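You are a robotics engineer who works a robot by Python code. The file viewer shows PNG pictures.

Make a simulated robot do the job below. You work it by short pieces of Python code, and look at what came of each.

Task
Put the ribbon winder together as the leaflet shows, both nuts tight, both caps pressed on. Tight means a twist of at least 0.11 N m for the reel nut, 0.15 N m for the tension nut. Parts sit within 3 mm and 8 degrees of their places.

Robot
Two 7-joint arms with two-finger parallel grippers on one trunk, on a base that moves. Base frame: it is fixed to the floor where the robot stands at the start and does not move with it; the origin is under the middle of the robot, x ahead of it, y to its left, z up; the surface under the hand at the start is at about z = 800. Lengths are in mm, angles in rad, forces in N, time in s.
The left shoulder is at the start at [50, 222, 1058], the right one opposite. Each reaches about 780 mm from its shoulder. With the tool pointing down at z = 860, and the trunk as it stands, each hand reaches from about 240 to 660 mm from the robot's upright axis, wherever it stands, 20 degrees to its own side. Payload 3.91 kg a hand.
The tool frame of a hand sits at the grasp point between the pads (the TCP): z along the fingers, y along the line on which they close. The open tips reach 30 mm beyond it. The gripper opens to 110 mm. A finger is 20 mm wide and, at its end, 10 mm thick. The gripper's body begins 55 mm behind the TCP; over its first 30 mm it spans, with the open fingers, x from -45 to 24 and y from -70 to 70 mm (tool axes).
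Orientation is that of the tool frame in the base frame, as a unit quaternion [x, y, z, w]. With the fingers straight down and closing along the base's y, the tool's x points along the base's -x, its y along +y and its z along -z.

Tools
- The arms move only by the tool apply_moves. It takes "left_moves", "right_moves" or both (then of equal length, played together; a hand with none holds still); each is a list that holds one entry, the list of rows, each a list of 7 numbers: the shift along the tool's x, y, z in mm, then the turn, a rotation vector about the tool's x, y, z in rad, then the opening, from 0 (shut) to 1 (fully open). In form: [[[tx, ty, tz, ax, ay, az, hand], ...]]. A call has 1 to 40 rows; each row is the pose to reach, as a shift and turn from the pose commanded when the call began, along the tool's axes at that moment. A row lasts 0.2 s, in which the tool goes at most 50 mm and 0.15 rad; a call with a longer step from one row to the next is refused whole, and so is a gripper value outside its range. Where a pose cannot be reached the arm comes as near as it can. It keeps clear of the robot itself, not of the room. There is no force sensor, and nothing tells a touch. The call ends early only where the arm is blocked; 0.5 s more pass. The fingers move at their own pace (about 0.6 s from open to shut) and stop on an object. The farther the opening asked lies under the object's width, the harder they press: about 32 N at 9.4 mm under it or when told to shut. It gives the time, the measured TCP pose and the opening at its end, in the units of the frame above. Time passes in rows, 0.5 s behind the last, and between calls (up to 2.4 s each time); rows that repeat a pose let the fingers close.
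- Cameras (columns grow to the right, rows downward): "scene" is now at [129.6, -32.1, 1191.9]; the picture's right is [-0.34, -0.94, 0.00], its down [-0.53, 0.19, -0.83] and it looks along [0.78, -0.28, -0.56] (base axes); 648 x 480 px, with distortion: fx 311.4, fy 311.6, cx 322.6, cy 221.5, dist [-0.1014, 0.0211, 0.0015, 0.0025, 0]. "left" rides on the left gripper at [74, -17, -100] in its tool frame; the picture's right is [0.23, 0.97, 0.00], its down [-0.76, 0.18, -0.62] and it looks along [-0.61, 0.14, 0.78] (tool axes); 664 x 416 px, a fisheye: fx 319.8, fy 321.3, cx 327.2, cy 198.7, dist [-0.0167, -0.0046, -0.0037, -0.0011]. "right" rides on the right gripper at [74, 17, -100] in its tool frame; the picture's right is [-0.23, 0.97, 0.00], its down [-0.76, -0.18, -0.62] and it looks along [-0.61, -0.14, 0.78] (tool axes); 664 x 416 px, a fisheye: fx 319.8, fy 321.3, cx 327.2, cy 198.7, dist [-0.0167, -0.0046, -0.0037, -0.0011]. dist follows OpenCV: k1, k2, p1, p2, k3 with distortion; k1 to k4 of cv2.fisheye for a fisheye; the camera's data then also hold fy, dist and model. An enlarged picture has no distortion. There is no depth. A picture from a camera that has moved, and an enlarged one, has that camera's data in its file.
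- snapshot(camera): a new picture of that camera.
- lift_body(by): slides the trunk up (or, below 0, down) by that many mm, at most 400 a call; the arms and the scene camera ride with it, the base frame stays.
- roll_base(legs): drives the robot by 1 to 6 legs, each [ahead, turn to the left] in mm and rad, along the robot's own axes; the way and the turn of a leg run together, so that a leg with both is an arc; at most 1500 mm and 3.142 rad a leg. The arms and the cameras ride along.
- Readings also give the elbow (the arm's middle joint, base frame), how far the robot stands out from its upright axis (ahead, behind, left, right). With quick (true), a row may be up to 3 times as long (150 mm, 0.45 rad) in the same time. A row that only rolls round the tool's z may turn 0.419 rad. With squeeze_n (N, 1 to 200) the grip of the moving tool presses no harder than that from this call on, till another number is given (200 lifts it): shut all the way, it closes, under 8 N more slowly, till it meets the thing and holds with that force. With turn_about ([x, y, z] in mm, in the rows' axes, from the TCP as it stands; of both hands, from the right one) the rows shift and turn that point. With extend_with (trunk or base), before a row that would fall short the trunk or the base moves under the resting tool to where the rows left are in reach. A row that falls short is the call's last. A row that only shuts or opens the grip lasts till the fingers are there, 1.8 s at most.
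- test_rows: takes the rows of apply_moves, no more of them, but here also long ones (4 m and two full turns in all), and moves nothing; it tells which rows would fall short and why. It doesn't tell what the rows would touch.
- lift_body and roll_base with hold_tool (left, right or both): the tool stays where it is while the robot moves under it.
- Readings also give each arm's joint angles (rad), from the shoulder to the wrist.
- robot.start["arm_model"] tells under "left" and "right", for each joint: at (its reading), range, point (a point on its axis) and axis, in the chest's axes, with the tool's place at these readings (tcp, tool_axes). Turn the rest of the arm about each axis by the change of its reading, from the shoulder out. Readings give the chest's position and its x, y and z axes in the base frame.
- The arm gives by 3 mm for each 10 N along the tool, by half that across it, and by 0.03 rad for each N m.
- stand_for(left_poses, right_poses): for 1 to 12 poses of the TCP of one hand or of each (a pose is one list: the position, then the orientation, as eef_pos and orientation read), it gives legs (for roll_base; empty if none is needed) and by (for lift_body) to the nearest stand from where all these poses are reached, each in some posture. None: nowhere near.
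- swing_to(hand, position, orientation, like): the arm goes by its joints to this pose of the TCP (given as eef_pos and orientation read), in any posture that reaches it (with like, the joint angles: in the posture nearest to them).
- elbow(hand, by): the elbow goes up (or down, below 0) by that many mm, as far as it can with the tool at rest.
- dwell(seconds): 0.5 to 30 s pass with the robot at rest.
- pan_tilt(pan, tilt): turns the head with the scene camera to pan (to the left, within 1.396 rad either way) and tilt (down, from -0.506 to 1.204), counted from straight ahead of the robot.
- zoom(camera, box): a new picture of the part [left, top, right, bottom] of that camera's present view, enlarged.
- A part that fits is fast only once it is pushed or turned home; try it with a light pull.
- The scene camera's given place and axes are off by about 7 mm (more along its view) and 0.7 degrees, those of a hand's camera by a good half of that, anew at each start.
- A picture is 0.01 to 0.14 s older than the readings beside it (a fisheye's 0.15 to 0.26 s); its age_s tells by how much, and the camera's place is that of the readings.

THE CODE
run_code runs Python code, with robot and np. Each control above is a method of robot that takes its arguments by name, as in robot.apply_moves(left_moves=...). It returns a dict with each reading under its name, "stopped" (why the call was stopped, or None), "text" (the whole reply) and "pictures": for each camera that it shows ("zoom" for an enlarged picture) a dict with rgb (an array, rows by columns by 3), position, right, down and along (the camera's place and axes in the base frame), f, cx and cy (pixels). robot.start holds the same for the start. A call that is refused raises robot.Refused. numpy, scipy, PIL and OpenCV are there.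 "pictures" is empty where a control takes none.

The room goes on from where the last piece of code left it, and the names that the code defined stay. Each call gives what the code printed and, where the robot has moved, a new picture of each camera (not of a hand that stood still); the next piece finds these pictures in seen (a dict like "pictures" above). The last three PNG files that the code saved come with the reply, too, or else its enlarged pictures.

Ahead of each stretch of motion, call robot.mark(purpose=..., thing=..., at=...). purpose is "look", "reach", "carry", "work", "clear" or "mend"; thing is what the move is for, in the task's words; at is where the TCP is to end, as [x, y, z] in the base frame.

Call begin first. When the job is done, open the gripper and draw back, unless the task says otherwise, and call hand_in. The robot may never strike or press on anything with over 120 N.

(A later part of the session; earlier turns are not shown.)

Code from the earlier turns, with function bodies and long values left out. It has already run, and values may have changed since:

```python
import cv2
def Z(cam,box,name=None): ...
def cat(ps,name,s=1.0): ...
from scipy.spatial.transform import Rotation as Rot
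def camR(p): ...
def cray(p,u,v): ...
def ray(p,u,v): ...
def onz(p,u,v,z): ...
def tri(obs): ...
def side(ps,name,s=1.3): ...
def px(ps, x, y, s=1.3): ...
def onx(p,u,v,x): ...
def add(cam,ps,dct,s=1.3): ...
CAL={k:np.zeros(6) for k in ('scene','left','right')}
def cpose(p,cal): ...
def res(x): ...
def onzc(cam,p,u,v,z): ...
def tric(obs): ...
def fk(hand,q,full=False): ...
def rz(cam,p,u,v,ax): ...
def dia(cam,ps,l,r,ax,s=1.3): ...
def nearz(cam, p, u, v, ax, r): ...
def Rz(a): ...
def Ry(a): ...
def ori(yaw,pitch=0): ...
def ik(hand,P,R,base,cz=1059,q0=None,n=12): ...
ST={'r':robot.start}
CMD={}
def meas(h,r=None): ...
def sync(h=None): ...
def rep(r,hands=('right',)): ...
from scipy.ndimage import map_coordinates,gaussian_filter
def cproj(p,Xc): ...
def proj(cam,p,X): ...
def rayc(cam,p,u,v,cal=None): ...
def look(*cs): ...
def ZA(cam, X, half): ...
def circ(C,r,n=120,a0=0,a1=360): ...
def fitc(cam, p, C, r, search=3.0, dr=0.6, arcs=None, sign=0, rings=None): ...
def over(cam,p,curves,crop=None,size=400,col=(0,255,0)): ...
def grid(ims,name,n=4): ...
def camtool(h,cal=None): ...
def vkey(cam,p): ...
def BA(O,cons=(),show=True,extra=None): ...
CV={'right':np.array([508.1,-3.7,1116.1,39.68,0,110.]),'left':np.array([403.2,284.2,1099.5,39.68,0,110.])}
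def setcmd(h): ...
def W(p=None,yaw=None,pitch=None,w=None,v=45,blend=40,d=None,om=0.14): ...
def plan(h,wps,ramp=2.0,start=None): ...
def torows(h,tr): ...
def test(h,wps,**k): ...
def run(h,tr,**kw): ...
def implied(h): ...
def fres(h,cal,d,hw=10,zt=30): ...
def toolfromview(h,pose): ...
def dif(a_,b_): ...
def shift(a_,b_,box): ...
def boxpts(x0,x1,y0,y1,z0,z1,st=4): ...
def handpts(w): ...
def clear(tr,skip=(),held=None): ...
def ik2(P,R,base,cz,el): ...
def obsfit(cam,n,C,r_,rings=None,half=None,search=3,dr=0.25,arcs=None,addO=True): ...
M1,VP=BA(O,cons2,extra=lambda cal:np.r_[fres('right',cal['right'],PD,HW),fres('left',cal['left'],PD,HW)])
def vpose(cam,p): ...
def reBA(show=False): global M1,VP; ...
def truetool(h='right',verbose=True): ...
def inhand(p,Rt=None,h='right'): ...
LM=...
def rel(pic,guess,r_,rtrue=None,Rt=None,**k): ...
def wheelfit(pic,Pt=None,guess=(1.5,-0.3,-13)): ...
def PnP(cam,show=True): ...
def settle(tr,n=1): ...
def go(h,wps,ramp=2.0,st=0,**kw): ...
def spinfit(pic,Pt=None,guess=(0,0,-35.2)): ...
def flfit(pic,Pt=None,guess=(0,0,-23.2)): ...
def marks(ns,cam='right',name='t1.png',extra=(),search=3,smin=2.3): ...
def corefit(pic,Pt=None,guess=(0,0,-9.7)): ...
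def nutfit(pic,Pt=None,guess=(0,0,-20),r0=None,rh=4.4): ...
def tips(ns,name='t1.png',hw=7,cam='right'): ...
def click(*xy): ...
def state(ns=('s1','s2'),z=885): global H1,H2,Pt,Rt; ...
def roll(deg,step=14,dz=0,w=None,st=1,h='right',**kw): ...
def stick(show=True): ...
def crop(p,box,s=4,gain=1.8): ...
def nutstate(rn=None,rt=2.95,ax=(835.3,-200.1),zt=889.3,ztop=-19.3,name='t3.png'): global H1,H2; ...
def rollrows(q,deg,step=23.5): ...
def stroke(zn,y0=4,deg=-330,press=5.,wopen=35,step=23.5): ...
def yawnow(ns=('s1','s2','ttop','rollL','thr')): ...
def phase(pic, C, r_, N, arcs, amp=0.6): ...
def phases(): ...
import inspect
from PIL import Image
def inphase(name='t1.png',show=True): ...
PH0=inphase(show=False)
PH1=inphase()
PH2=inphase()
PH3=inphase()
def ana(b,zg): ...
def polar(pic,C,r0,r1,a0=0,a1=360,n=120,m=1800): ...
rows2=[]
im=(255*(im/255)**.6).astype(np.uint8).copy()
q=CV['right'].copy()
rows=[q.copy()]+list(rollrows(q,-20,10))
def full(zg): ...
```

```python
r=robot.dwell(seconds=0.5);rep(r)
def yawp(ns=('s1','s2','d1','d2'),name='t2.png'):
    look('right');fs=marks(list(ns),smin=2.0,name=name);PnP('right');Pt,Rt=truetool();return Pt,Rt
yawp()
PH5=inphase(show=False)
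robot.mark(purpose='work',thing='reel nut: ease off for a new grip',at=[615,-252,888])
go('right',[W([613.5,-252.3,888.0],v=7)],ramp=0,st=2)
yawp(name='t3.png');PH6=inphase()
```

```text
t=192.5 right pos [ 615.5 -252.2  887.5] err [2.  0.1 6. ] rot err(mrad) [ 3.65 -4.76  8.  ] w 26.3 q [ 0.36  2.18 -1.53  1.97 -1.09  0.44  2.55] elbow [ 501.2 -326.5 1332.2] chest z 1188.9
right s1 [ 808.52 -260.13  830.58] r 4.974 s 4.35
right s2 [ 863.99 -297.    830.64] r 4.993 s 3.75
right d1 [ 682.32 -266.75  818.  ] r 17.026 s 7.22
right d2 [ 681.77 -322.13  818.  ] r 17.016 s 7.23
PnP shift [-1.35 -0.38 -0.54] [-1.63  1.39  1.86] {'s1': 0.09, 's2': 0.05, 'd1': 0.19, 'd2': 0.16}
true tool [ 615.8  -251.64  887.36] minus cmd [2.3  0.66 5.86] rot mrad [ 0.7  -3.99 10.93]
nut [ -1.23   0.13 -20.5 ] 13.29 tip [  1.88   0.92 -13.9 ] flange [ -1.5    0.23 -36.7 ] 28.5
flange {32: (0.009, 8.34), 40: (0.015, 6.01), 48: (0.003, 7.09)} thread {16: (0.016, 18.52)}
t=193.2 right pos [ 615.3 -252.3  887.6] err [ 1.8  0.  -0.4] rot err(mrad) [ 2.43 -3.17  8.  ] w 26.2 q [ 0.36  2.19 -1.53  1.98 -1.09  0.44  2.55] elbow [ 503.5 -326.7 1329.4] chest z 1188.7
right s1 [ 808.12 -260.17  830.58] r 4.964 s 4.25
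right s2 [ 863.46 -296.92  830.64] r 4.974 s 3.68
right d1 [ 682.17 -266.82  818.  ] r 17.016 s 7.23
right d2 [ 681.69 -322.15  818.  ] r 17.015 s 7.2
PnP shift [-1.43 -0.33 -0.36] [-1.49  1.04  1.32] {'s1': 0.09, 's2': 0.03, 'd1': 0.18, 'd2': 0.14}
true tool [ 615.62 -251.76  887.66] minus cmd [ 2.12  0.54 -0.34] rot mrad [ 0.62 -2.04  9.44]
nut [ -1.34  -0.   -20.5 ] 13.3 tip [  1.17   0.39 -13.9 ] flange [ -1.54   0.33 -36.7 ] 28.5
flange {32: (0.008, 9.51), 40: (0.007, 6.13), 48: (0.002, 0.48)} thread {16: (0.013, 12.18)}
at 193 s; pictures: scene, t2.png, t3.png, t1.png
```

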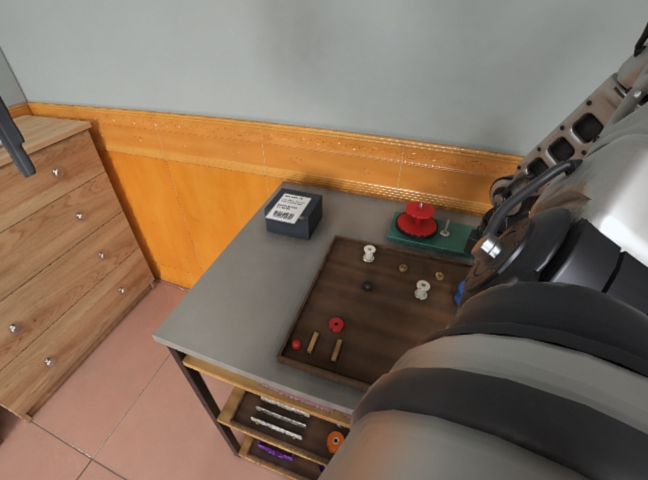

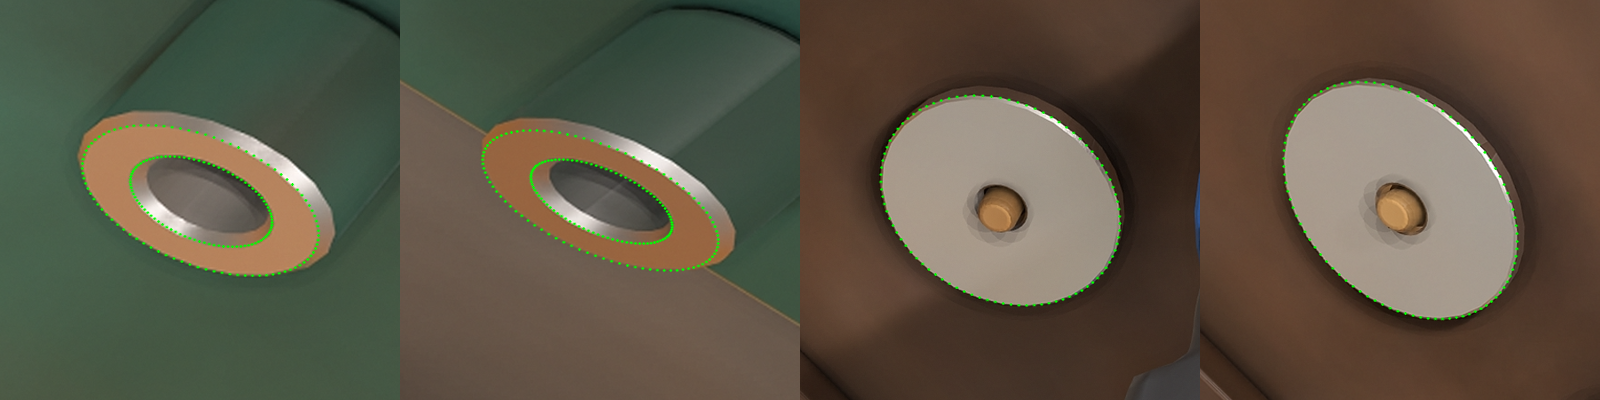

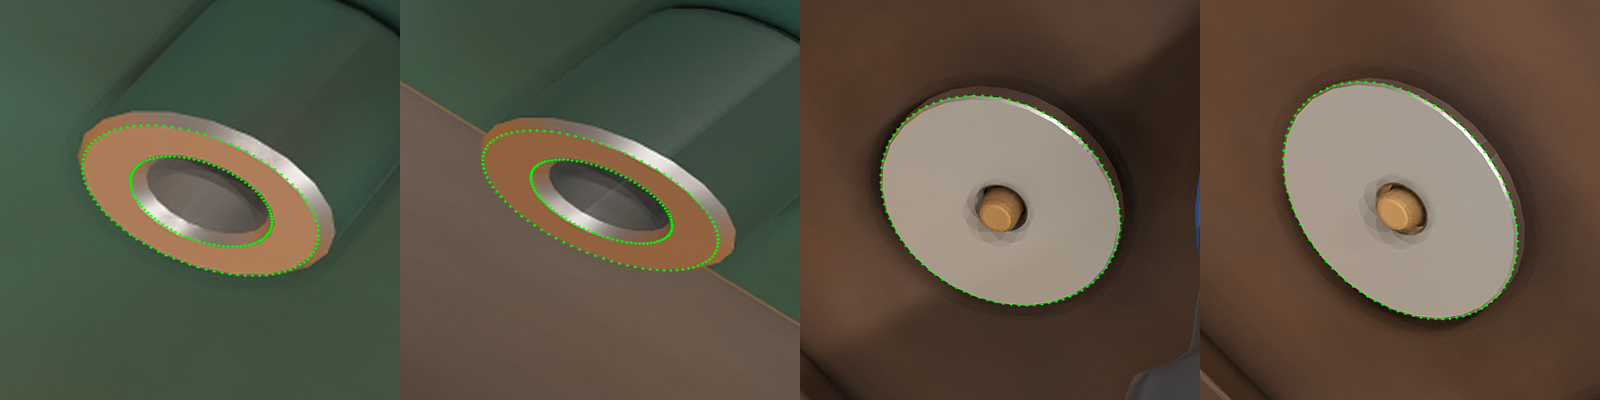

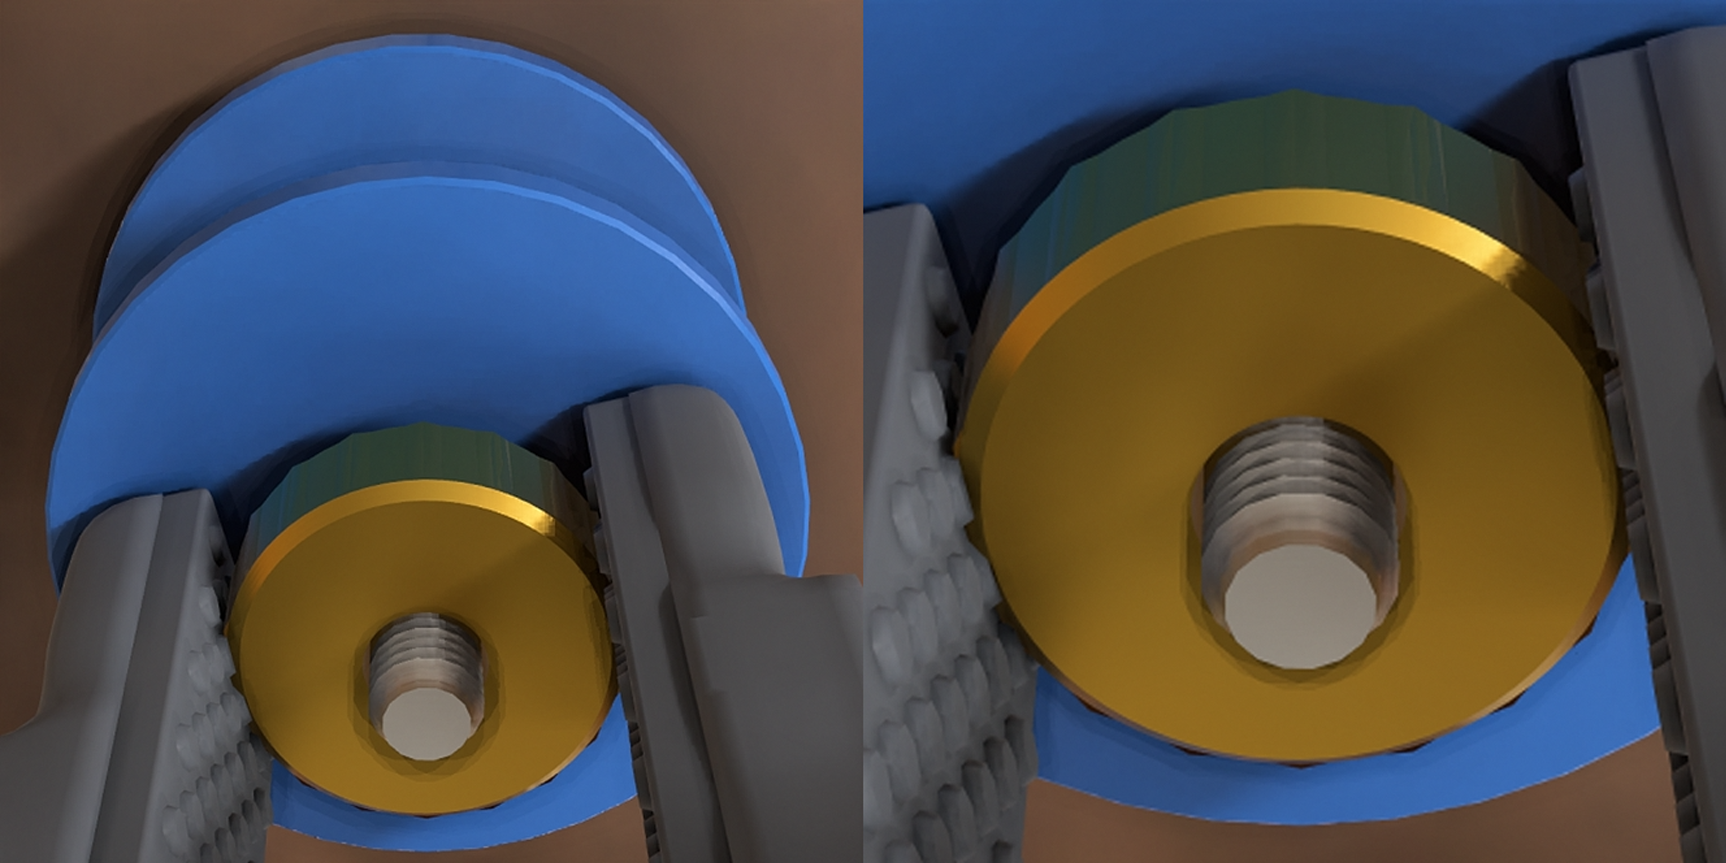

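```python
robot.mark(purpose='work',thing='reel nut: wind the wrist back and grip anew',at=[615.7,-251.7,893])
q=CV['right'].copy();q[5]=38;rows=[q.copy()]
t_=rollrows(q,185);s=np.linspace(0,1,len(t_)+1)[1:]
t_[:,2]=888+5.5*np.minimum(1,2*s);t_[:,0]=613.5+1.2*s;t_[:,1]=-252.3+0.6*s
run('right',settle(np.vstack([rows,t_]),3))
def nutin(zg=-21.5,name='t1.png'):
    b=inhand(Z('right',[291,123,371,203]))
    gn=fitc('right',b,[0,0,zg],12.94,search=3,dr=.25,arcs=[(0,360)]);o=b['_pose'][0];C=o+(gn['C']-o)*12.937/gn['r']
    gt=fitc('right',b,C+[0,0,6.8],2.95,search=1.5,dr=.1);r_,zz=rz('right',b,*gt['uv'],C)
    print('nut rel TCP (base axes)',C,'fit',gn['C'],round(gn['r'],2),'tip above nut',round(zz-C[2],2),round(r_,2))
    Image.fromarray(over('right',b,gn['draw']+gt['draw'],size=700)).save(name);return C
look('scene','right');nutin()
fs=marks(['rollR','d1','nut2','felt','rollL'],smin=2.0,name='t2.png');PnP('right');truetool()
```

```text
t=196.2 right pos [ 615.3 -252.5  893.9] err [ 0.6 -0.8  0.4] rot err(mrad) [ 2.82 -0.25  6.02] w 38.3 q [ 0.84  2.22 -1.71  1.98 -1.39  0.73 -0.53] elbow [ 477.4 -390.8 1295.3] chest z 1187.7
nut rel TCP (base axes) [ -0.53   1.04 -20.5 ] fit [ -0.76   0.47 -21.5 ] 13.05 tip above nut 7.01 0.0
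rollR out of view
right d1 [ 680.86 -267.46  818.  ] r 16.909 s 7.17
right nut2 [ 481.9  -385.94  822.22] r 3.15 s 0.7
nut2 rejected
felt out of view
rollL out of view
PnP shift [-0.76 -0.02 -0.15] [ 0.02  0.3  -0.14] {'d1': 0.0}
true tool [ 616.65 -252.33  892.32] minus cmd [ 1.95 -0.63 -1.18] rot mrad [ 3.25 -0.02  7.11]
at 196 s; pictures: scene, right, t1.png, t2.png
```

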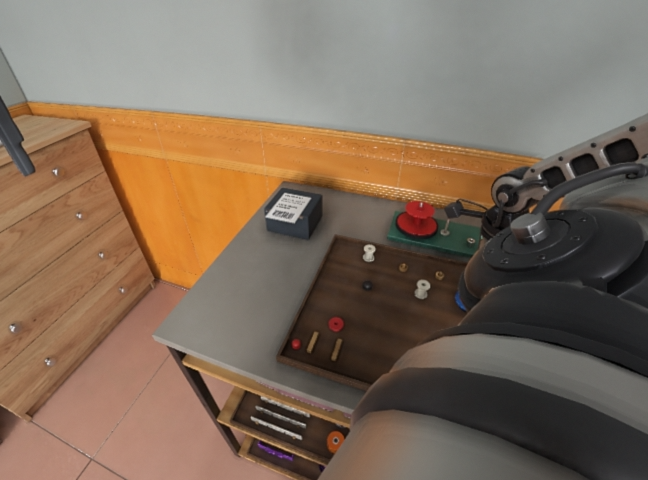

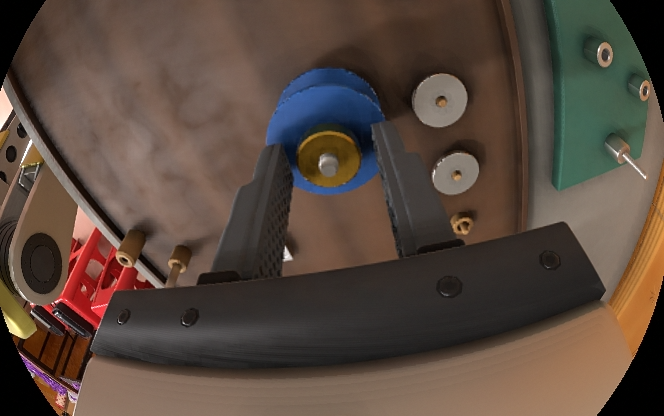

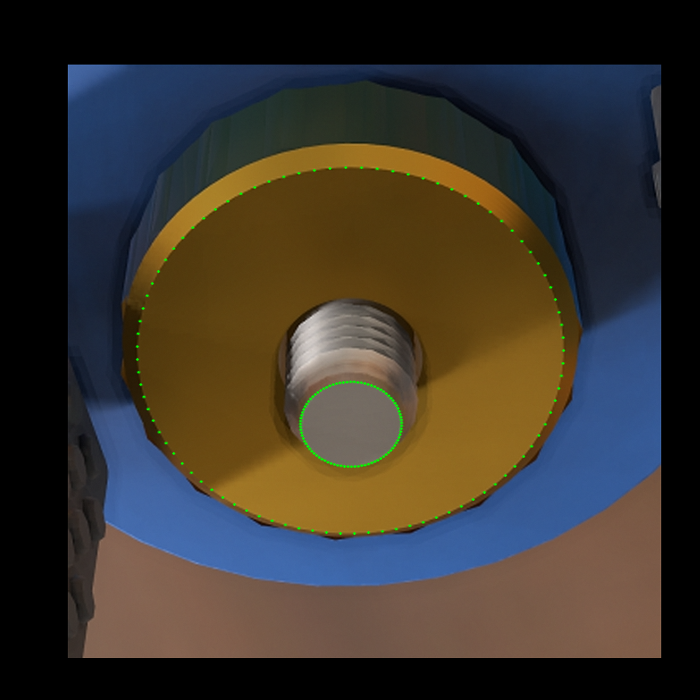

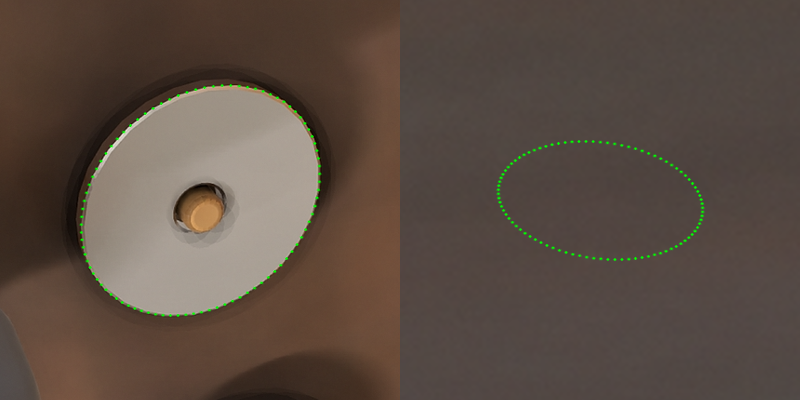

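```python
robot.mark(purpose='work',thing='reel nut: turn tight',at=[615.7,-251.7,890])
go('right',[W(d=[-0.5,1.0,0],w=32)],ramp=0)
go('right',[W(w=0)],ramp=0)
q=CV['right'].copy();q[2]=886.7;rows=[q.copy()]
t_=rollrows(q,-110,18);s=np.linspace(0,1,len(t_)+1)[1:];t_[:,2]-=2.5*s
run('right',settle(np.vstack([rows,t_]),3))
look('scene','right');nutin(-18)
fs=marks(['rollR','d1','nut2','felt','rollL'],smin=2.0,name='t2.png');PnP('right');truetool()
```

```text
t=196.8 right pos [ 616.5 -250.   894. ] err [2.3 0.7 0.5] rot err(mrad) [ 2.82 -0.25  6.02] w 32.4 q [ 0.83  2.22 -1.71  1.98 -1.4   0.73 -0.53] elbow [ 475.7 -390.8 1293.3] chest z 1187.7
t=197.4 right pos [ 616.5 -250.   893.9] err [2.3 0.7 0.4] rot err(mrad) [ 2.82 -0.25  6.02] w 26.2 q [ 0.83  2.22 -1.71  1.98 -1.4   0.73 -0.53] elbow [ 475.7 -390.8 1293.3] chest z 1187.7
t=199.9 right pos [ 616.2 -251.2  889.2] err [ 2.  -0.5  5. ] rot err(mrad) [ 5.28 -3.48  7.93] w 26.2 q [ 0.63  2.19 -1.63  1.97 -1.28  0.6   1.35] elbow [ 488.3 -365.  1312.6] chest z 1186.8
nut rel TCP (base axes) [ -0.22   0.01 -17.04] fit [ -0.68   0.42 -18.  ] 13.05 tip above nut 7.12 0.03
right rollR [ 618.44 -155.23  836.39] r 4.432 s 7.28
right d1 [ 680.18 -266.78  818.  ] r 17.057 s 5.99
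right nut2 [ 478.77 -385.25  822.22] r 3.405 s 9.02
right felt [494.27 -11.06 812.64] r 3.351 s 0.56
felt rejected
right rollL [692.85 -26.69 836.27] r 4.436 s 7.2
PnP shift [-0.22  0.02 -1.  ] [-2.59  0.16  0.  ] {'rollL': 0.09, 'nut2': 0.19, 'rollR': 0.13, 'd1': 0.14}
true tool [ 616.11 -250.32  888.78] minus cmd [1.91 0.38 4.58] rot mrad [ 1.38 -1.81 11.  ]
at 200 s; pictures: scene, right, t1.png, t2.png
```

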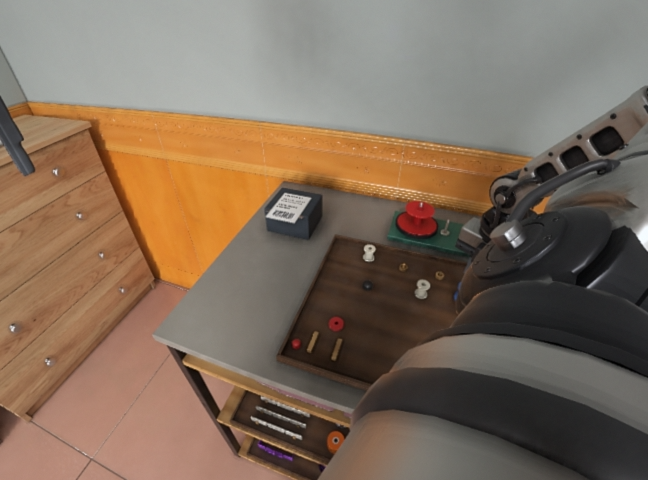

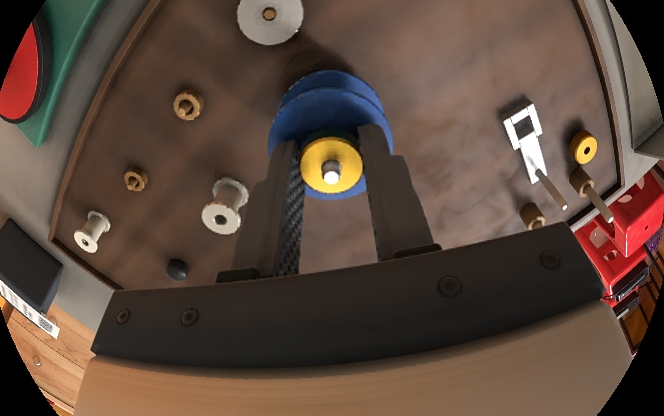

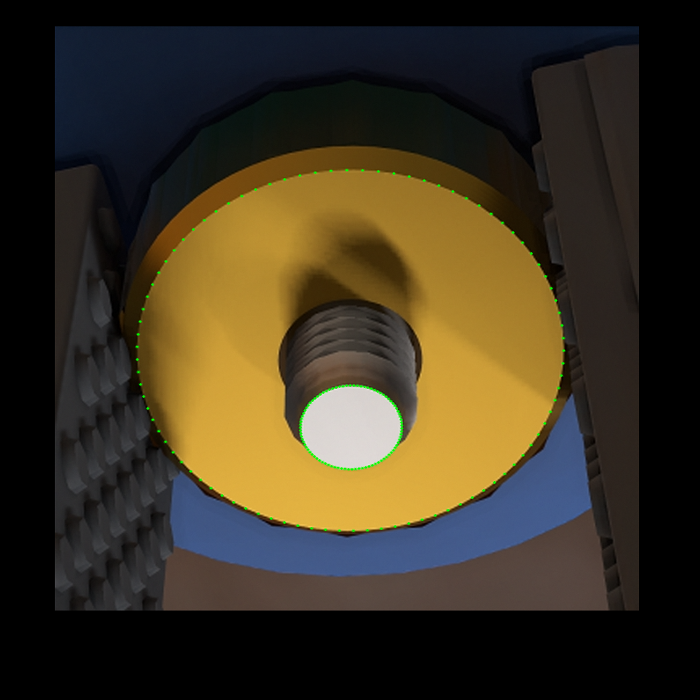

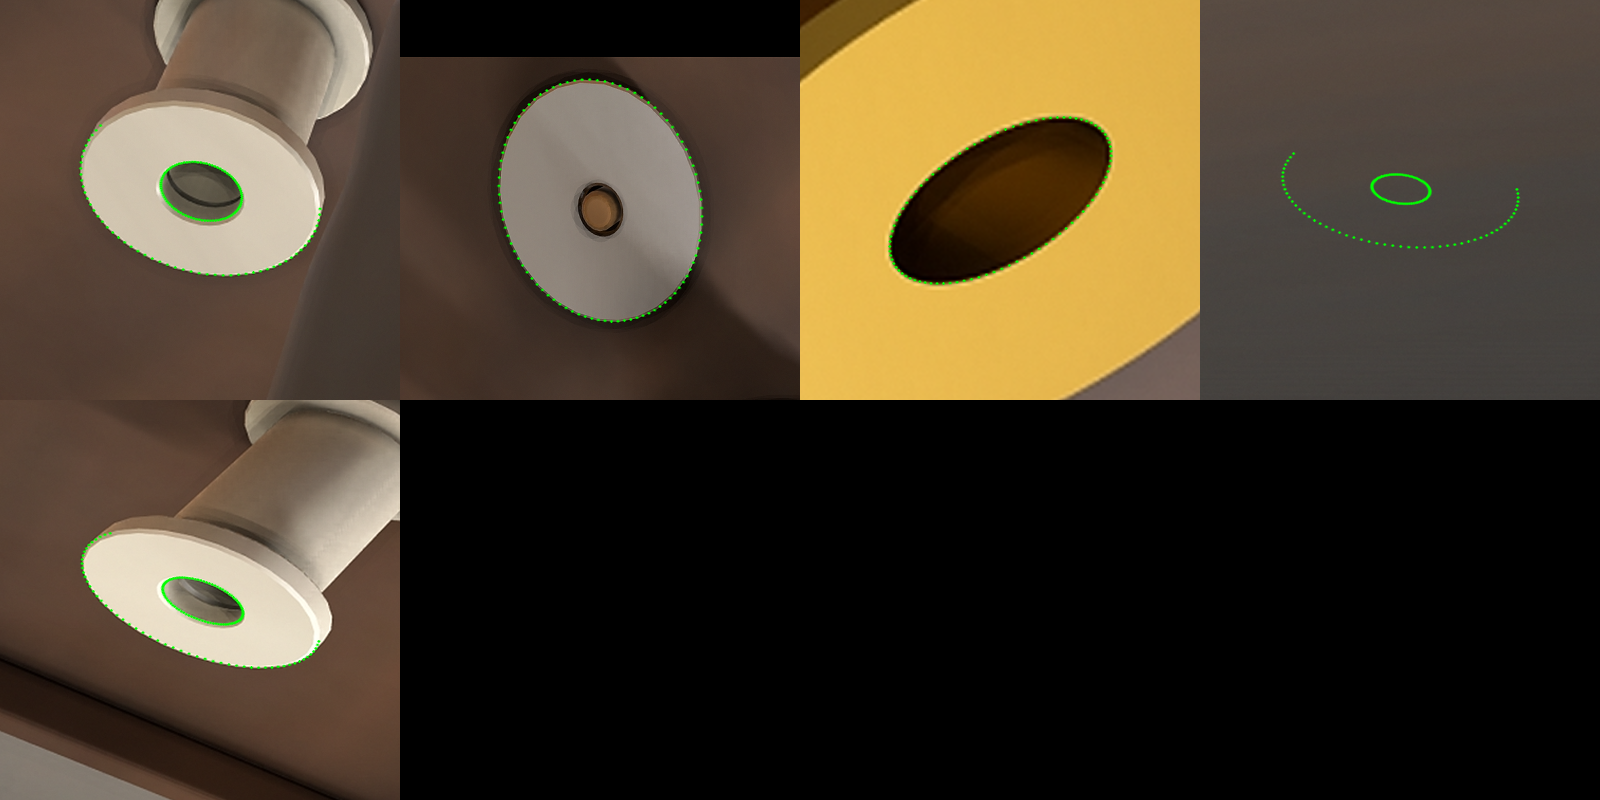

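```python
PH7=inphase(show=False)
def ana2(P_,zg,yaw):
    b=P_[1];a=P_[0]
    gn=fitc('right',b,[0,0,-20.5+zg],12.94,search=2.5,dr=.2,arcs=[(0,360)]);o=b['_pose'][0];C=o+(gn['C']-o)*12.937/gn['r']
    gt=fitc('right',b,C+[-.2,0,6.9],2.95,search=1.5,dr=.1);r_,zz=rz('right',b,*gt['uv'],C)
    gf=fitc('right',a,C+[1,0,-46],28.4,search=1.5,dr=.3,arcs=[(-65,65)])
    gu=fitc('right',a,C+[1,0,-16.2],28.35,search=.8,dr=.1,arcs=[(-65,65)])
    pn=phase(b,gn['C'],gn['r'],[72],[(0,360)],.15)[72];pt=phase(b,gt['C'],gt['r'],[16],[(0,360)],.2)[16];pf=phase(a,gf['C'],gf['r'],[40],[(-60,60)],.3)[40]
    print('yaw',yaw,'nut',C,'tip',round(zz-C[2],2),'lowfl',gf['C']-C,round(gf['r'],2),'upfl',gu['C']-C,round(gu['r'],2),'world phases: nut',round((pn[1]+yaw)%5,1),'thread',round((pt[1]+yaw)%22.5,1),'flange',round((pf[1]+yaw)%9,1))
for P_,zg,yaw in((PH0,0,-230),(PH1,.8,-230),(PH2,1.9,-246),(PH3,3,-265),(PH5,4.5,-285),(PH6,4.5,-285),(PH7,3.5,-210)): ana2(P_,zg,yaw)
side([PH6[1],PH7[1]],'t1.png')
```

```text
nut [ -2.36   0.35 -20.5 ] 13.32 tip [ -1.37   1.16 -13.9 ] flange [ -0.09   0.04 -36.7 ] 28.5
flange {32: (0.013, 8.7), 40: (0.038, 5.22), 48: (0.012, 3.44)} thread {16: (0.026, 4.03)}
yaw -230 nut [  0.18  -0.13 -20.5 ] tip 6.92 lowfl [  1.14   0.08 -46.  ] 28.44 upfl [  1.01  -0.32 -16.2 ] 28.33 world phases: nut 3.6 thread 13.5 flange 3.9
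yaw -230 nut [  0.16  -0.1  -19.74] tip 6.98 lowfl [  0.85  -0.33 -46.  ] 28.49 upfl [  0.92  -0.42 -16.2 ] 28.36 world phases: nut 2.7 thread 13.2 flange 3.6
yaw -246 nut [  0.06  -0.11 -18.64] tip 7.08 lowfl [  1.05  -0.16 -46.  ] 28.52 upfl [  1.03  -0.42 -16.2 ] 28.37 world phases: nut 0.6 thread 11.7 flange 2.0
yaw -265 nut [  0.01  -0.07 -17.54] tip 7.09 lowfl [  1.01  -0.44 -46.  ] 28.44 upfl [  0.    -0.16 -16.2 ] 28.45 world phases: nut 4.6 thread 5.4 flange 4.4
yaw -285 nut [ -0.05  -0.09 -15.78] tip 7.2 lowfl [  1.02  -0.18 -46.  ] 28.56 upfl [  0.12  -0.1  -16.2 ] 28.45 world phases: nut 3.1 thread 3.7 flange 3.7
yaw -285 nut [ -0.04  -0.09 -15.7 ] tip 7.08 lowfl [  1.23  -0.22 -46.  ] 28.42 upfl [  0.1  -0.1 -16.2] 28.45 world phases: nut 2.6 thread 3.6 flange 3.7
yaw -210 nut [ -0.19  -0.1  -17.04] tip 7.12 lowfl [  0.66  -0.41 -46.  ] 28.43 upfl [  1.39  -0.09 -16.2 ] 28.26 world phases: nut 1.4 thread 11.5 flange 6.1
at 200 s; pictures: t1.png
```

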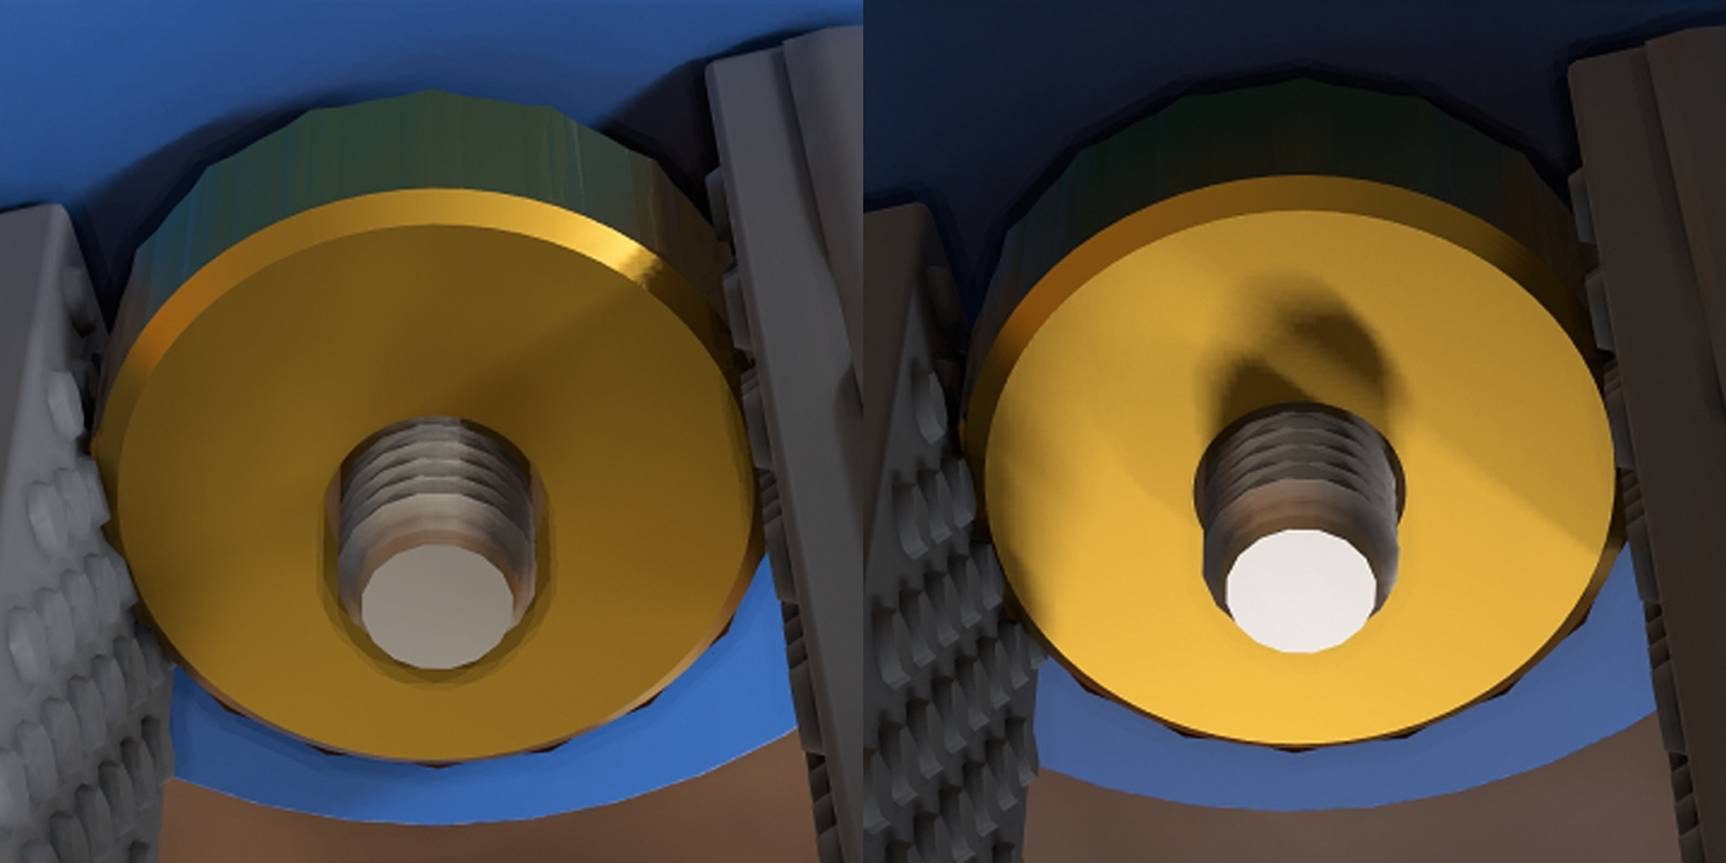

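```python
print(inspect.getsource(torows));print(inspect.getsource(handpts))
r=ST['r'];print(r['left_eef_pos'],r['left_orientation'],r['left_joint angles'],r['left_elbow'],r['chest position'])
print(np.round(meas('left')[1],3),np.round(CMD['left'][1],3))
am=robot.start['arm_model']['left'];print([ (j['range']) for j in (am['joints'] if 'joints' in am else am)] if True else '')
```

```text
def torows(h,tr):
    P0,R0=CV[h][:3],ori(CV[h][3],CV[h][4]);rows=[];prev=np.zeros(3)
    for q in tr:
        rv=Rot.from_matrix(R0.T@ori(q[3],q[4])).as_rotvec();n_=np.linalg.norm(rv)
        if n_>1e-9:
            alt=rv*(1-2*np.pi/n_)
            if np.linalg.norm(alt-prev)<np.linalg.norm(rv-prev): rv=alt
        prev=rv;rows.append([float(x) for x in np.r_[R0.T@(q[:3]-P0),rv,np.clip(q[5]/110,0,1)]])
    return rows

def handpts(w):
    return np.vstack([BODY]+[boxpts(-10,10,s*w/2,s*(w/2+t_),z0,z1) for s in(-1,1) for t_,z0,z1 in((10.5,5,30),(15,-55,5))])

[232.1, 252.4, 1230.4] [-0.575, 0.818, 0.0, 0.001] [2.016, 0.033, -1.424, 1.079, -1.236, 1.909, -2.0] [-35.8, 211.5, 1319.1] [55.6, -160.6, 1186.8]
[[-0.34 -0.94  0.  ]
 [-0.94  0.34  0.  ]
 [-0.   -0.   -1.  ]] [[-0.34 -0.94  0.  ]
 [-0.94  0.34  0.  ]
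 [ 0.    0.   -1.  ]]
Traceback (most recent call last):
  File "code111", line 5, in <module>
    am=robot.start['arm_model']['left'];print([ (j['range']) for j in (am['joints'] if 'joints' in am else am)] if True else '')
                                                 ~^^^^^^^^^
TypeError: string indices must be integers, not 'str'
at 200 s; pictures: none, as the robot has not moved
```

```python
print(am)
def quat(R): return [float(x) for x in Rot.from_matrix(R).as_quat()]
def eqlen(a,b):
    n=max(len(a),len(b))
    def rs(t,q0):
        if len(t)==n: return t
        t=np.vstack([q0,t]);s=np.linspace(0,len(t)-1,n+1)[1:]
        return np.stack([np.interp(s,np.arange(len(t)),t[:,k]) for k in range(6)],1)
    return rs(a,CV['left']),rs(b,CV['right'])
for P_,az in (((500,-20),-10),((480,0),-10),((480,0),-25),((460,20),-10),((500,-20),10)):
    for Zr in (1020,1060):
        dr=np.array([np.cos(np.radians(az)),np.sin(np.radians(az)),0]);T=np.array([*P_,Zr-78.3])-12*dr
        tl=plan('left',[W(T-70*dr,yaw=az,pitch=90,w=75),W(T,v=15)])
        tr=plan('right',[W(d=[0,0,40],blend=20),W([*P_,Zr],yaw=-70)]);tr=settle(tr,5)
        a,b=eqlen(tl,tr)
        print(P_,az,Zr,len(a),robot.test_rows(left_moves=[torows('left',a)],right_moves=[torows('right',b)])['text'])
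```

```text
{'at': [2.01778, 0.03683, -1.43379, 1.08594, -1.22854, 1.90066, -2.00277], 'range': [[-1.15192, 2.96706], [-0.40143, 2.56563], [-2.56563, 2.56563], [0.03491, 2.51327], [-2.86234, 2.86234], [-2.00713, 2.00713], [-3.00197, 3.00197]], 'point': [[50.0, 157.8, 0.0], [50.0, 222.2, 0.0], [130.5, 225.5, 38.6], [317.7, 213.4, 131.3], [370.4, 144.1, 167.5], [448.1, -24.1, 231.0], [448.1, -24.1, 176.0]], 'axis': [[0.0, -1.0, 0.0], [-0.4322, 0.0, 0.9018], [-0.9012, -0.0368, -0.4319], [0.4327, -0.1364, -0.8912], [-0.3968, 0.8588, -0.3241], [0.9078, 0.4195, 0.0], [-0.0001, 0.0002, 1.0]], 'slides': [False, False, False, False, False, False, False], 'tcp': [448.2, -24.1, 41.0], 'tool_axes': [[-1.0, -0.001, -0.0001], [-0.001, 1.0, -0.0002], [0.0001, -0.0002, -1.0]]}
(500, -20) -10 1020 26 left hand would fall short: row 15, 16, 17, 18, 19, 20, 21, 22, 23, 24, 25, 26 (row 15: joint 5 at its end (1 is at the shoulder); short by 8.0 mm and 0.035 rad; another posture of the arm reaches the last pose; with extend_with the robot looks for a place from which the rows are in reach)
(500, -20) -10 1060 26 left hand would fall short: row 16, 17, 18, 19, 20, 21, 22, 23, 24, 25, 26 (row 16: joint 5 at its end (1 is at the shoulder); short by 19.0 mm and 0.105 rad; another posture of the arm reaches the last pose; with extend_with the robot looks for a place from which the rows are in reach)
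(480, 0) -10 1020 26 left hand would fall short: row 15, 16, 17, 18, 19, 20, 21, 22, 23, 24, 25, 26 (row 15: joint 5 at its end (1 is at the shoulder); short by 8.0 mm and 0.035 rad; another posture of the arm reaches the last pose; with extend_with the robot looks for a place from which the rows are in reach)
(480, 0) -10 1060 26 left hand would fall short: row 16, 17, 18, 19, 20, 21, 22, 23, 24, 25, 26 (row 16: joint 5 at its end (1 is at the shoulder); short by 18.0 mm and 0.105 rad; another posture of the arm reaches the last pose; with extend_with the robot looks for a place from which the rows are in reach)
(480, 0) -25 1020 26 every row is in reach
(480, 0) -25 1060 26 every row is in reach
(460, 20) -10 1020 26 left hand would fall short: row 15, 16, 17, 18, 19, 20, 21, 22, 23, 24, 25, 26 (row 15: joint 5 at its end (1 is at the shoulder); short by 8.0 mm and 0.035 rad; another posture of the arm reaches the last pose; with extend_with the robot looks for a place from which the rows are in reach)
(460, 20) -10 1060 26 left hand would fall short: row 16, 17, 18, 19, 20, 21, 22, 23, 24, 25, 26 (row 16: joint 5 at its end (1 is at the shoulder); short by 15.0 mm and 0.087 rad; another posture of the arm reaches the last pose; with extend_with the robot looks for a place from which the rows are in reach)
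(500, -20) 10 1020 26 left hand would fall short: row 16, 17, 18, 19, 20, 21, 22, 23, 24, 25, 26 (row 16: joint 2, 5 at its end (1 is at the shoulder); short by 14.0 mm and 0.052 rad; no clear posture reaches the last pose from here; it does with the base -100.0 mm ahead and 0.0 to the left and the trunk moved by -150.0; it does with the tool turned by [-0.035, 0.175, -0.192] rad about the base axes; with extend_with the robot looks for a place from which the rows are in reach)
(500, -20) 10 1060 26 left hand would fall short: row 17, 18, 19, 20, 21, 22, 23, 24, 25, 26 (row 17: joint 2, 5 at its end (1 is at the shoulder); short by 25.0 mm and 0.105 rad; no clear posture reaches the last pose from here; it does with the base -100.0 mm ahead and 0.0 to the left and the trunk moved by -150.0; it does with the tool turned by [0.0, 0.0, -0.262] rad about the base axes; with extend_with the robot looks for a place from which the rows are in reach)
at 200 s; pictures: scene
```

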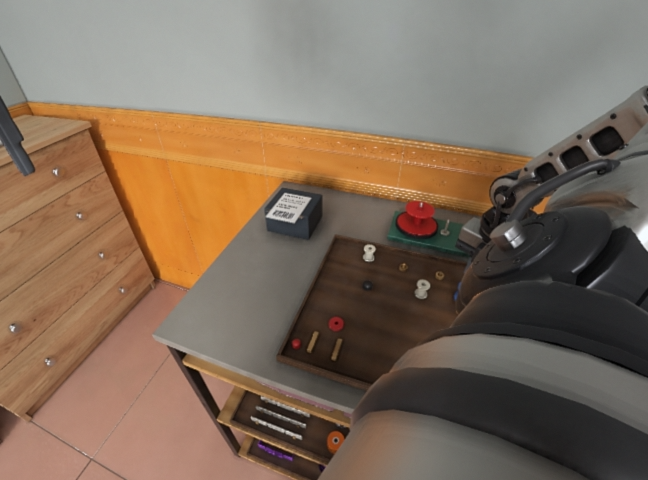

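```python
for P_,az in (((480,0),-32),((490,-10),-32)):
    Zr=1020
    dr=np.array([np.cos(np.radians(az)),np.sin(np.radians(az)),0]);T=np.array([*P_,Zr-78.3])-12*dr
    tl=plan('left',[W(T-75*dr,yaw=az,pitch=90,w=75,blend=25),W(T,v=25)])
    n=len(tl)
    tr=plan('right',[W(d=[0,0,40],blend=20),W([*P_,Zr],yaw=-50)]);print(n,len(tr));tr=settle(tr,max(0,n-len(tr)))
    a,b=eqlen(tl,tr)
    ex=np.tile(b[-1],(11,1));ex[:,3]=np.linspace(-70,-270,11)
    a2=settle(a,11);b2=np.vstack([b,ex])
    print(P_,az,Zr,len(a),robot.test_rows(left_moves=[torows('left',a2)],right_moves=[torows('right',b2)])['text'])
print(np.round(np.hstack([a,b]),0))
```

```text
22 23
(480, 0) -32 1020 23 right hand would fall short: row 34 (row 34: joint 2, 7 at its end (1 is at the shoulder); short by 1.0 mm and 0.087 rad; another posture of the arm reaches the last pose; with extend_with the robot looks for a place from which the rows are in reach)
22 23
(490, -10) -32 1020 23 every row is in reach
[[ 236.  250. 1226.   69.    1.  110.  614. -251.  895. -210.    0.    0.]
 [ 243.  242. 1214.   65.    5.  108.  612. -246.  922. -207.    0.    0.]
 [ 253.  230. 1199.   59.   10.  106.  606. -234.  931. -199.    0.    0.]
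 [ 263.  218. 1183.   54.   15.  104.  600. -222.  935. -191.    0.    0.]
 [ 273.  206. 1167.   48.   20.  102.  593. -211.  940. -183.    0.    0.]
 [ 283.  194. 1151.   42.   24.  100.  587. -199.  945. -175.    0.    0.]
 [ 293.  182. 1135.   37.   29.   99.  581. -187.  950. -168.    0.    0.]
 [ 303.  170. 1120.   31.   34.   97.  575. -175.  954. -160.    0.    0.]
 [ 313.  158. 1104.   25.   39.   95.  569. -163.  959. -152.    0.    0.]
 [ 323.  146. 1088.   20.   44.   93.  563. -151.  964. -144.    0.    0.]
 [ 333.  134. 1072.   14.   49.   91.  557. -140.  968. -136.    0.    0.]
 [ 344.  122. 1056.    9.   54.   89.  551. -128.  973. -128.    0.    0.]
 [ 354.  110. 1040.    3.   59.   87.  545. -116.  978. -120.    0.    0.]
 [ 364.   98. 1024.   -3.   64.   85.  539. -104.  982. -113.    0.    0.]
 [ 374.   86. 1008.   -8.   69.   83.  533.  -92.  987. -105.    0.    0.]
 [ 384.   74.  993.  -14.   74.   81.  526.  -81.  992.  -97.    0.    0.]
 [ 394.   62.  977.  -20.   79.   79.  520.  -69.  997.  -89.    0.    0.]
 [ 405.   50.  961.  -25.   84.   77.  514.  -57. 1001.  -81.    0.    0.]
 [ 420.   36.  947.  -30.   88.   76.  508.  -45. 1006.  -73.    0.    0.]
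 [ 442.   20.  942.  -32.   90.   75.  502.  -33. 1011.  -66.    0.    0.]
 [ 461.    8.  942.  -32.   90.   75.  496.  -22. 1015.  -58.    0.    0.]
 [ 475.   -1.  942.  -32.   90.   75.  491.  -13. 1019.  -52.    0.    0.]
 [ 480.   -4.  942.  -32.   90.   75.  490.  -10. 1020.  -50.    0.    0.]]
at 200 s; pictures: scene
```

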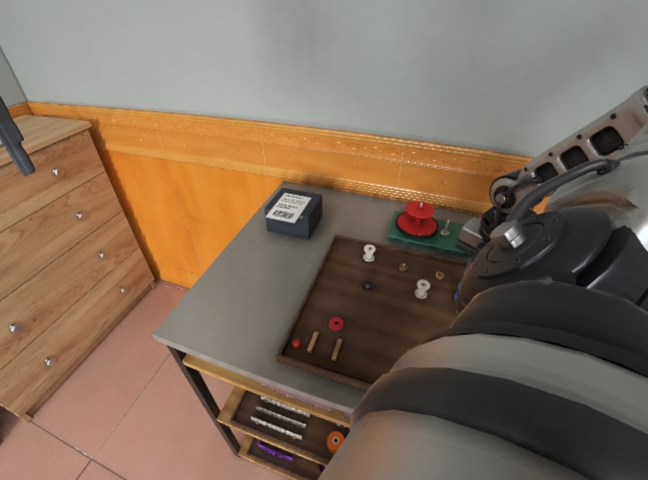

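```python
def run2(a,b,**kw):
    r=robot.apply_moves(left_moves=[torows('left',a)],right_moves=[torows('right',b)],**kw)
    CV['left']=a[-1].copy();CV['right']=b[-1].copy();setcmd('left');setcmd('right');rep(r,('left','right'))
    if r.get('stopped'): print(r['text']);raise RuntimeError('stopped')
    return r
P_=(490,-10);az=-32;Zr=1020
DR=np.array([np.cos(np.radians(az)),np.sin(np.radians(az)),0]);TL=np.array([*P_,Zr-78.3])-12*DR
tl=plan('left',[W(TL-80*DR,yaw=az,pitch=90,w=70,blend=20),W(TL-40*DR,v=25)])
tr=plan('right',[W(d=[0,0,30],blend=15),W([*P_,Zr],yaw=-60)])
print(len(tl),len(tr))
a,b=eqlen(tl,tr);a=settle(a,1);b=settle(b,1)
print(robot.test_rows(left_moves=[torows('left',a)],right_moves=[torows('right',b)])['text'])
robot.mark(purpose='reach',thing='spindle roller, to hold the spindle with the left hand while the reel nut is tightened',at=[float(x) for x in TL])
run2(a,b)
look('scene','left','right')
zs=ZA('scene',[490,-10,960],110);zl=ZA('left',[491,-10,950],50);side([zs,zl],'t1.png')
```

```text
21 22
every row is in reach
t=204.7 left pos [446.3  18.9 940.9] err [ 0.4   1.34 -0.8 ] rot err(mrad) [-0.   -0.    2.68] w 69.6 q [ 1.1  -0.2  -1.89  1.17 -2.58 -0.45 -2.54] elbow [  26.7  177.8 1050.6] chest z 1187.7
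t=204.7 right pos [ 490.3  -10.2 1021. ] err [ 0.3 -0.2  1. ] rot err(mrad) [-1.   -1.73  7.17] w 26.2 q [ 0.65  1.68 -0.6   2.31 -1.47  1.55 -0.21] elbow [ 560.6 -287.8 1212.8] chest z 1187.7
at 205 s; pictures: scene, right, left, t1.png
```

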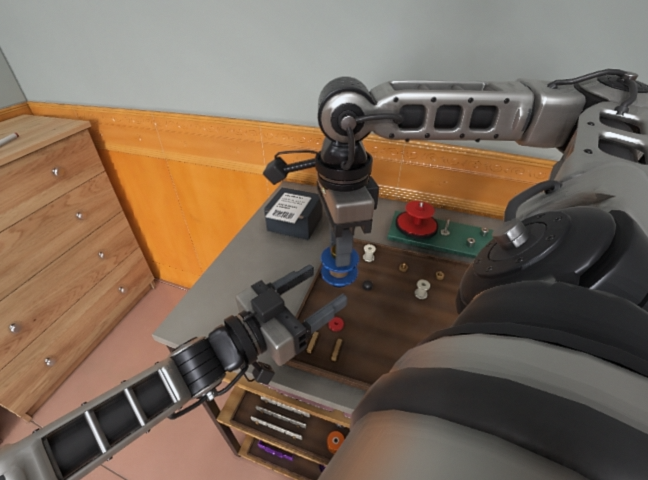

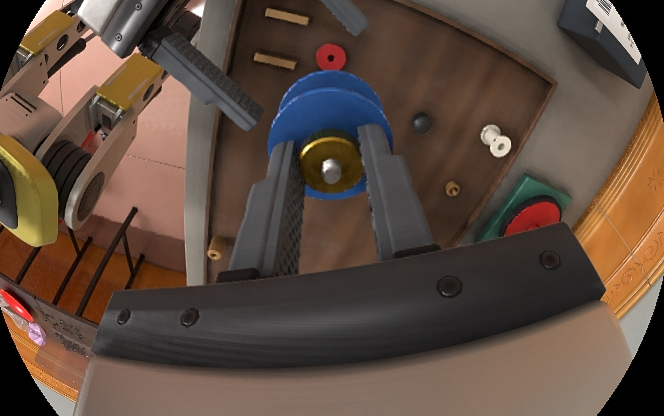

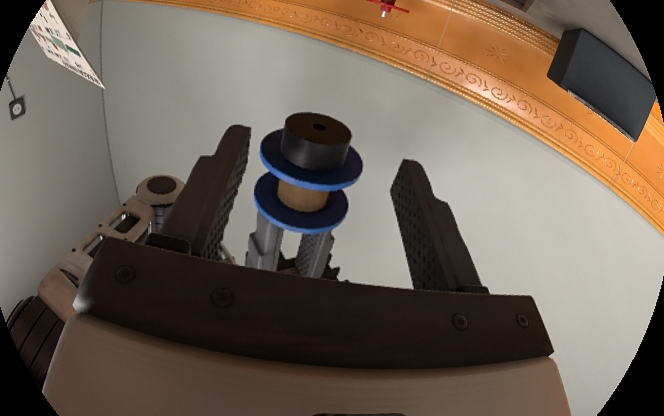

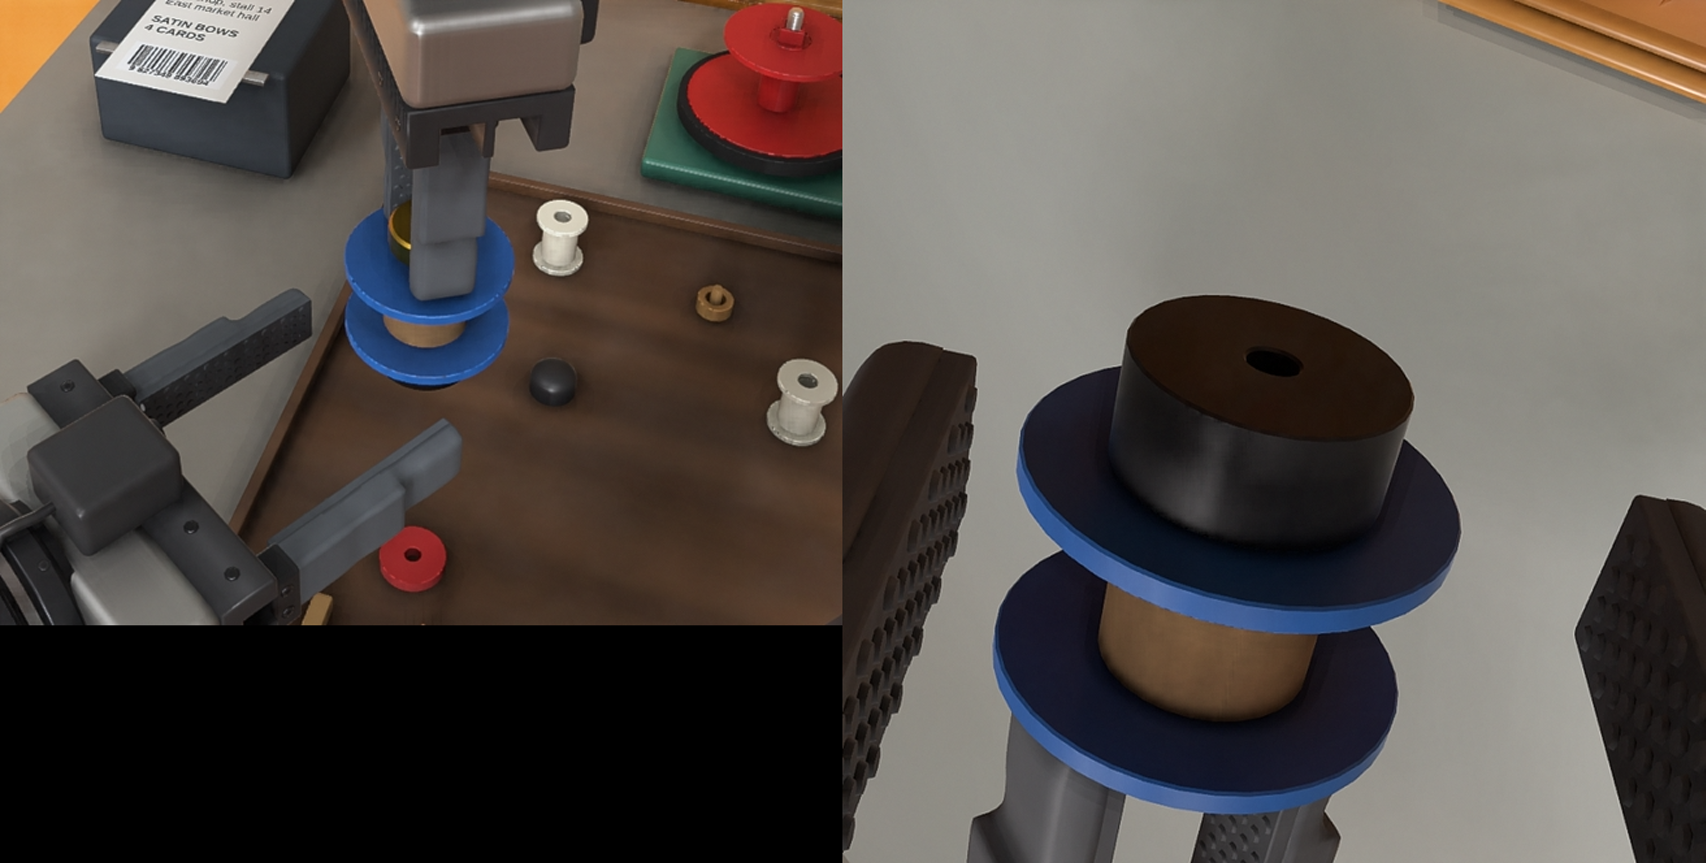

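```python
fs=marks(['rollL','felt'],smin=2.0,name='t2.png');PnP('right');Pt,Rt=truetool()
def fingerlines(Pl,Rl,w):
    out=[]
    for s in(-1,1):
        c_=np.array([[x,s*(w/2+t),z] for x,t,z in((-10,0,30),(10,0,30),(10,10,30),(-10,10,30),(-10,0,30),(-10,0,-20),(-10,0,30),(10,0,30),(10,0,-20))])
        out+= [np.linspace(c_[i],c_[i+1],12)@Rl.T+Pl for i in range(len(c_)-1)]
    return out
Pl,Rl=meas('left');L_=fingerlines(Pl,Rl,69.6)
z1=ZA('right',Pl+Rl@[0,-38,18],30);z2=ZA('right',Pl+Rl@[0,38,18],30)
zl=Z('left',[190,90,450,260])
ims=[over('right',z,L_,crop=(z['rgb'].shape[1]/2,z['rgb'].shape[0]/2,z['rgb'].shape[1]/2),size=660) for z in(z1,z2)]
print(CAL.keys())
ims.append(over('left',zl,L_+[circ(Pt+[0,0,-81.6],17.75,60),circ(Pt+[0,0,-65.8],28.4,60)],crop=(zl['rgb'].shape[1]/2,zl['rgb'].shape[0]/2,zl['rgb'].shape[1]/2),size=660))
grid(ims,'t1.png')
BC1=ZA('right',[617,-42,815],20);BC1s=ZA('scene',[617,-42,815],20);side([BC1,BC1s],'t3.png')
```

```text
right rollL [695.23 -25.98 836.27] r 4.423 s 7.23
right felt [493.23  -7.94 812.64] r 3.446 s 5.35
PnP shift [-0.55 -1.78 -1.65] [ -0.3    0.13 -11.52] {'felt': 0.16, 'rollL': 0.26}
true tool [ 489.82  -12.42 1018.57] minus cmd [-0.18 -2.42 -1.43] rot mrad [ 0.15 -1.54 -2.92]
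dict_keys(['scene', 'left', 'right'])
at 205 s; pictures: t2.png, t1.png, t3.png
```

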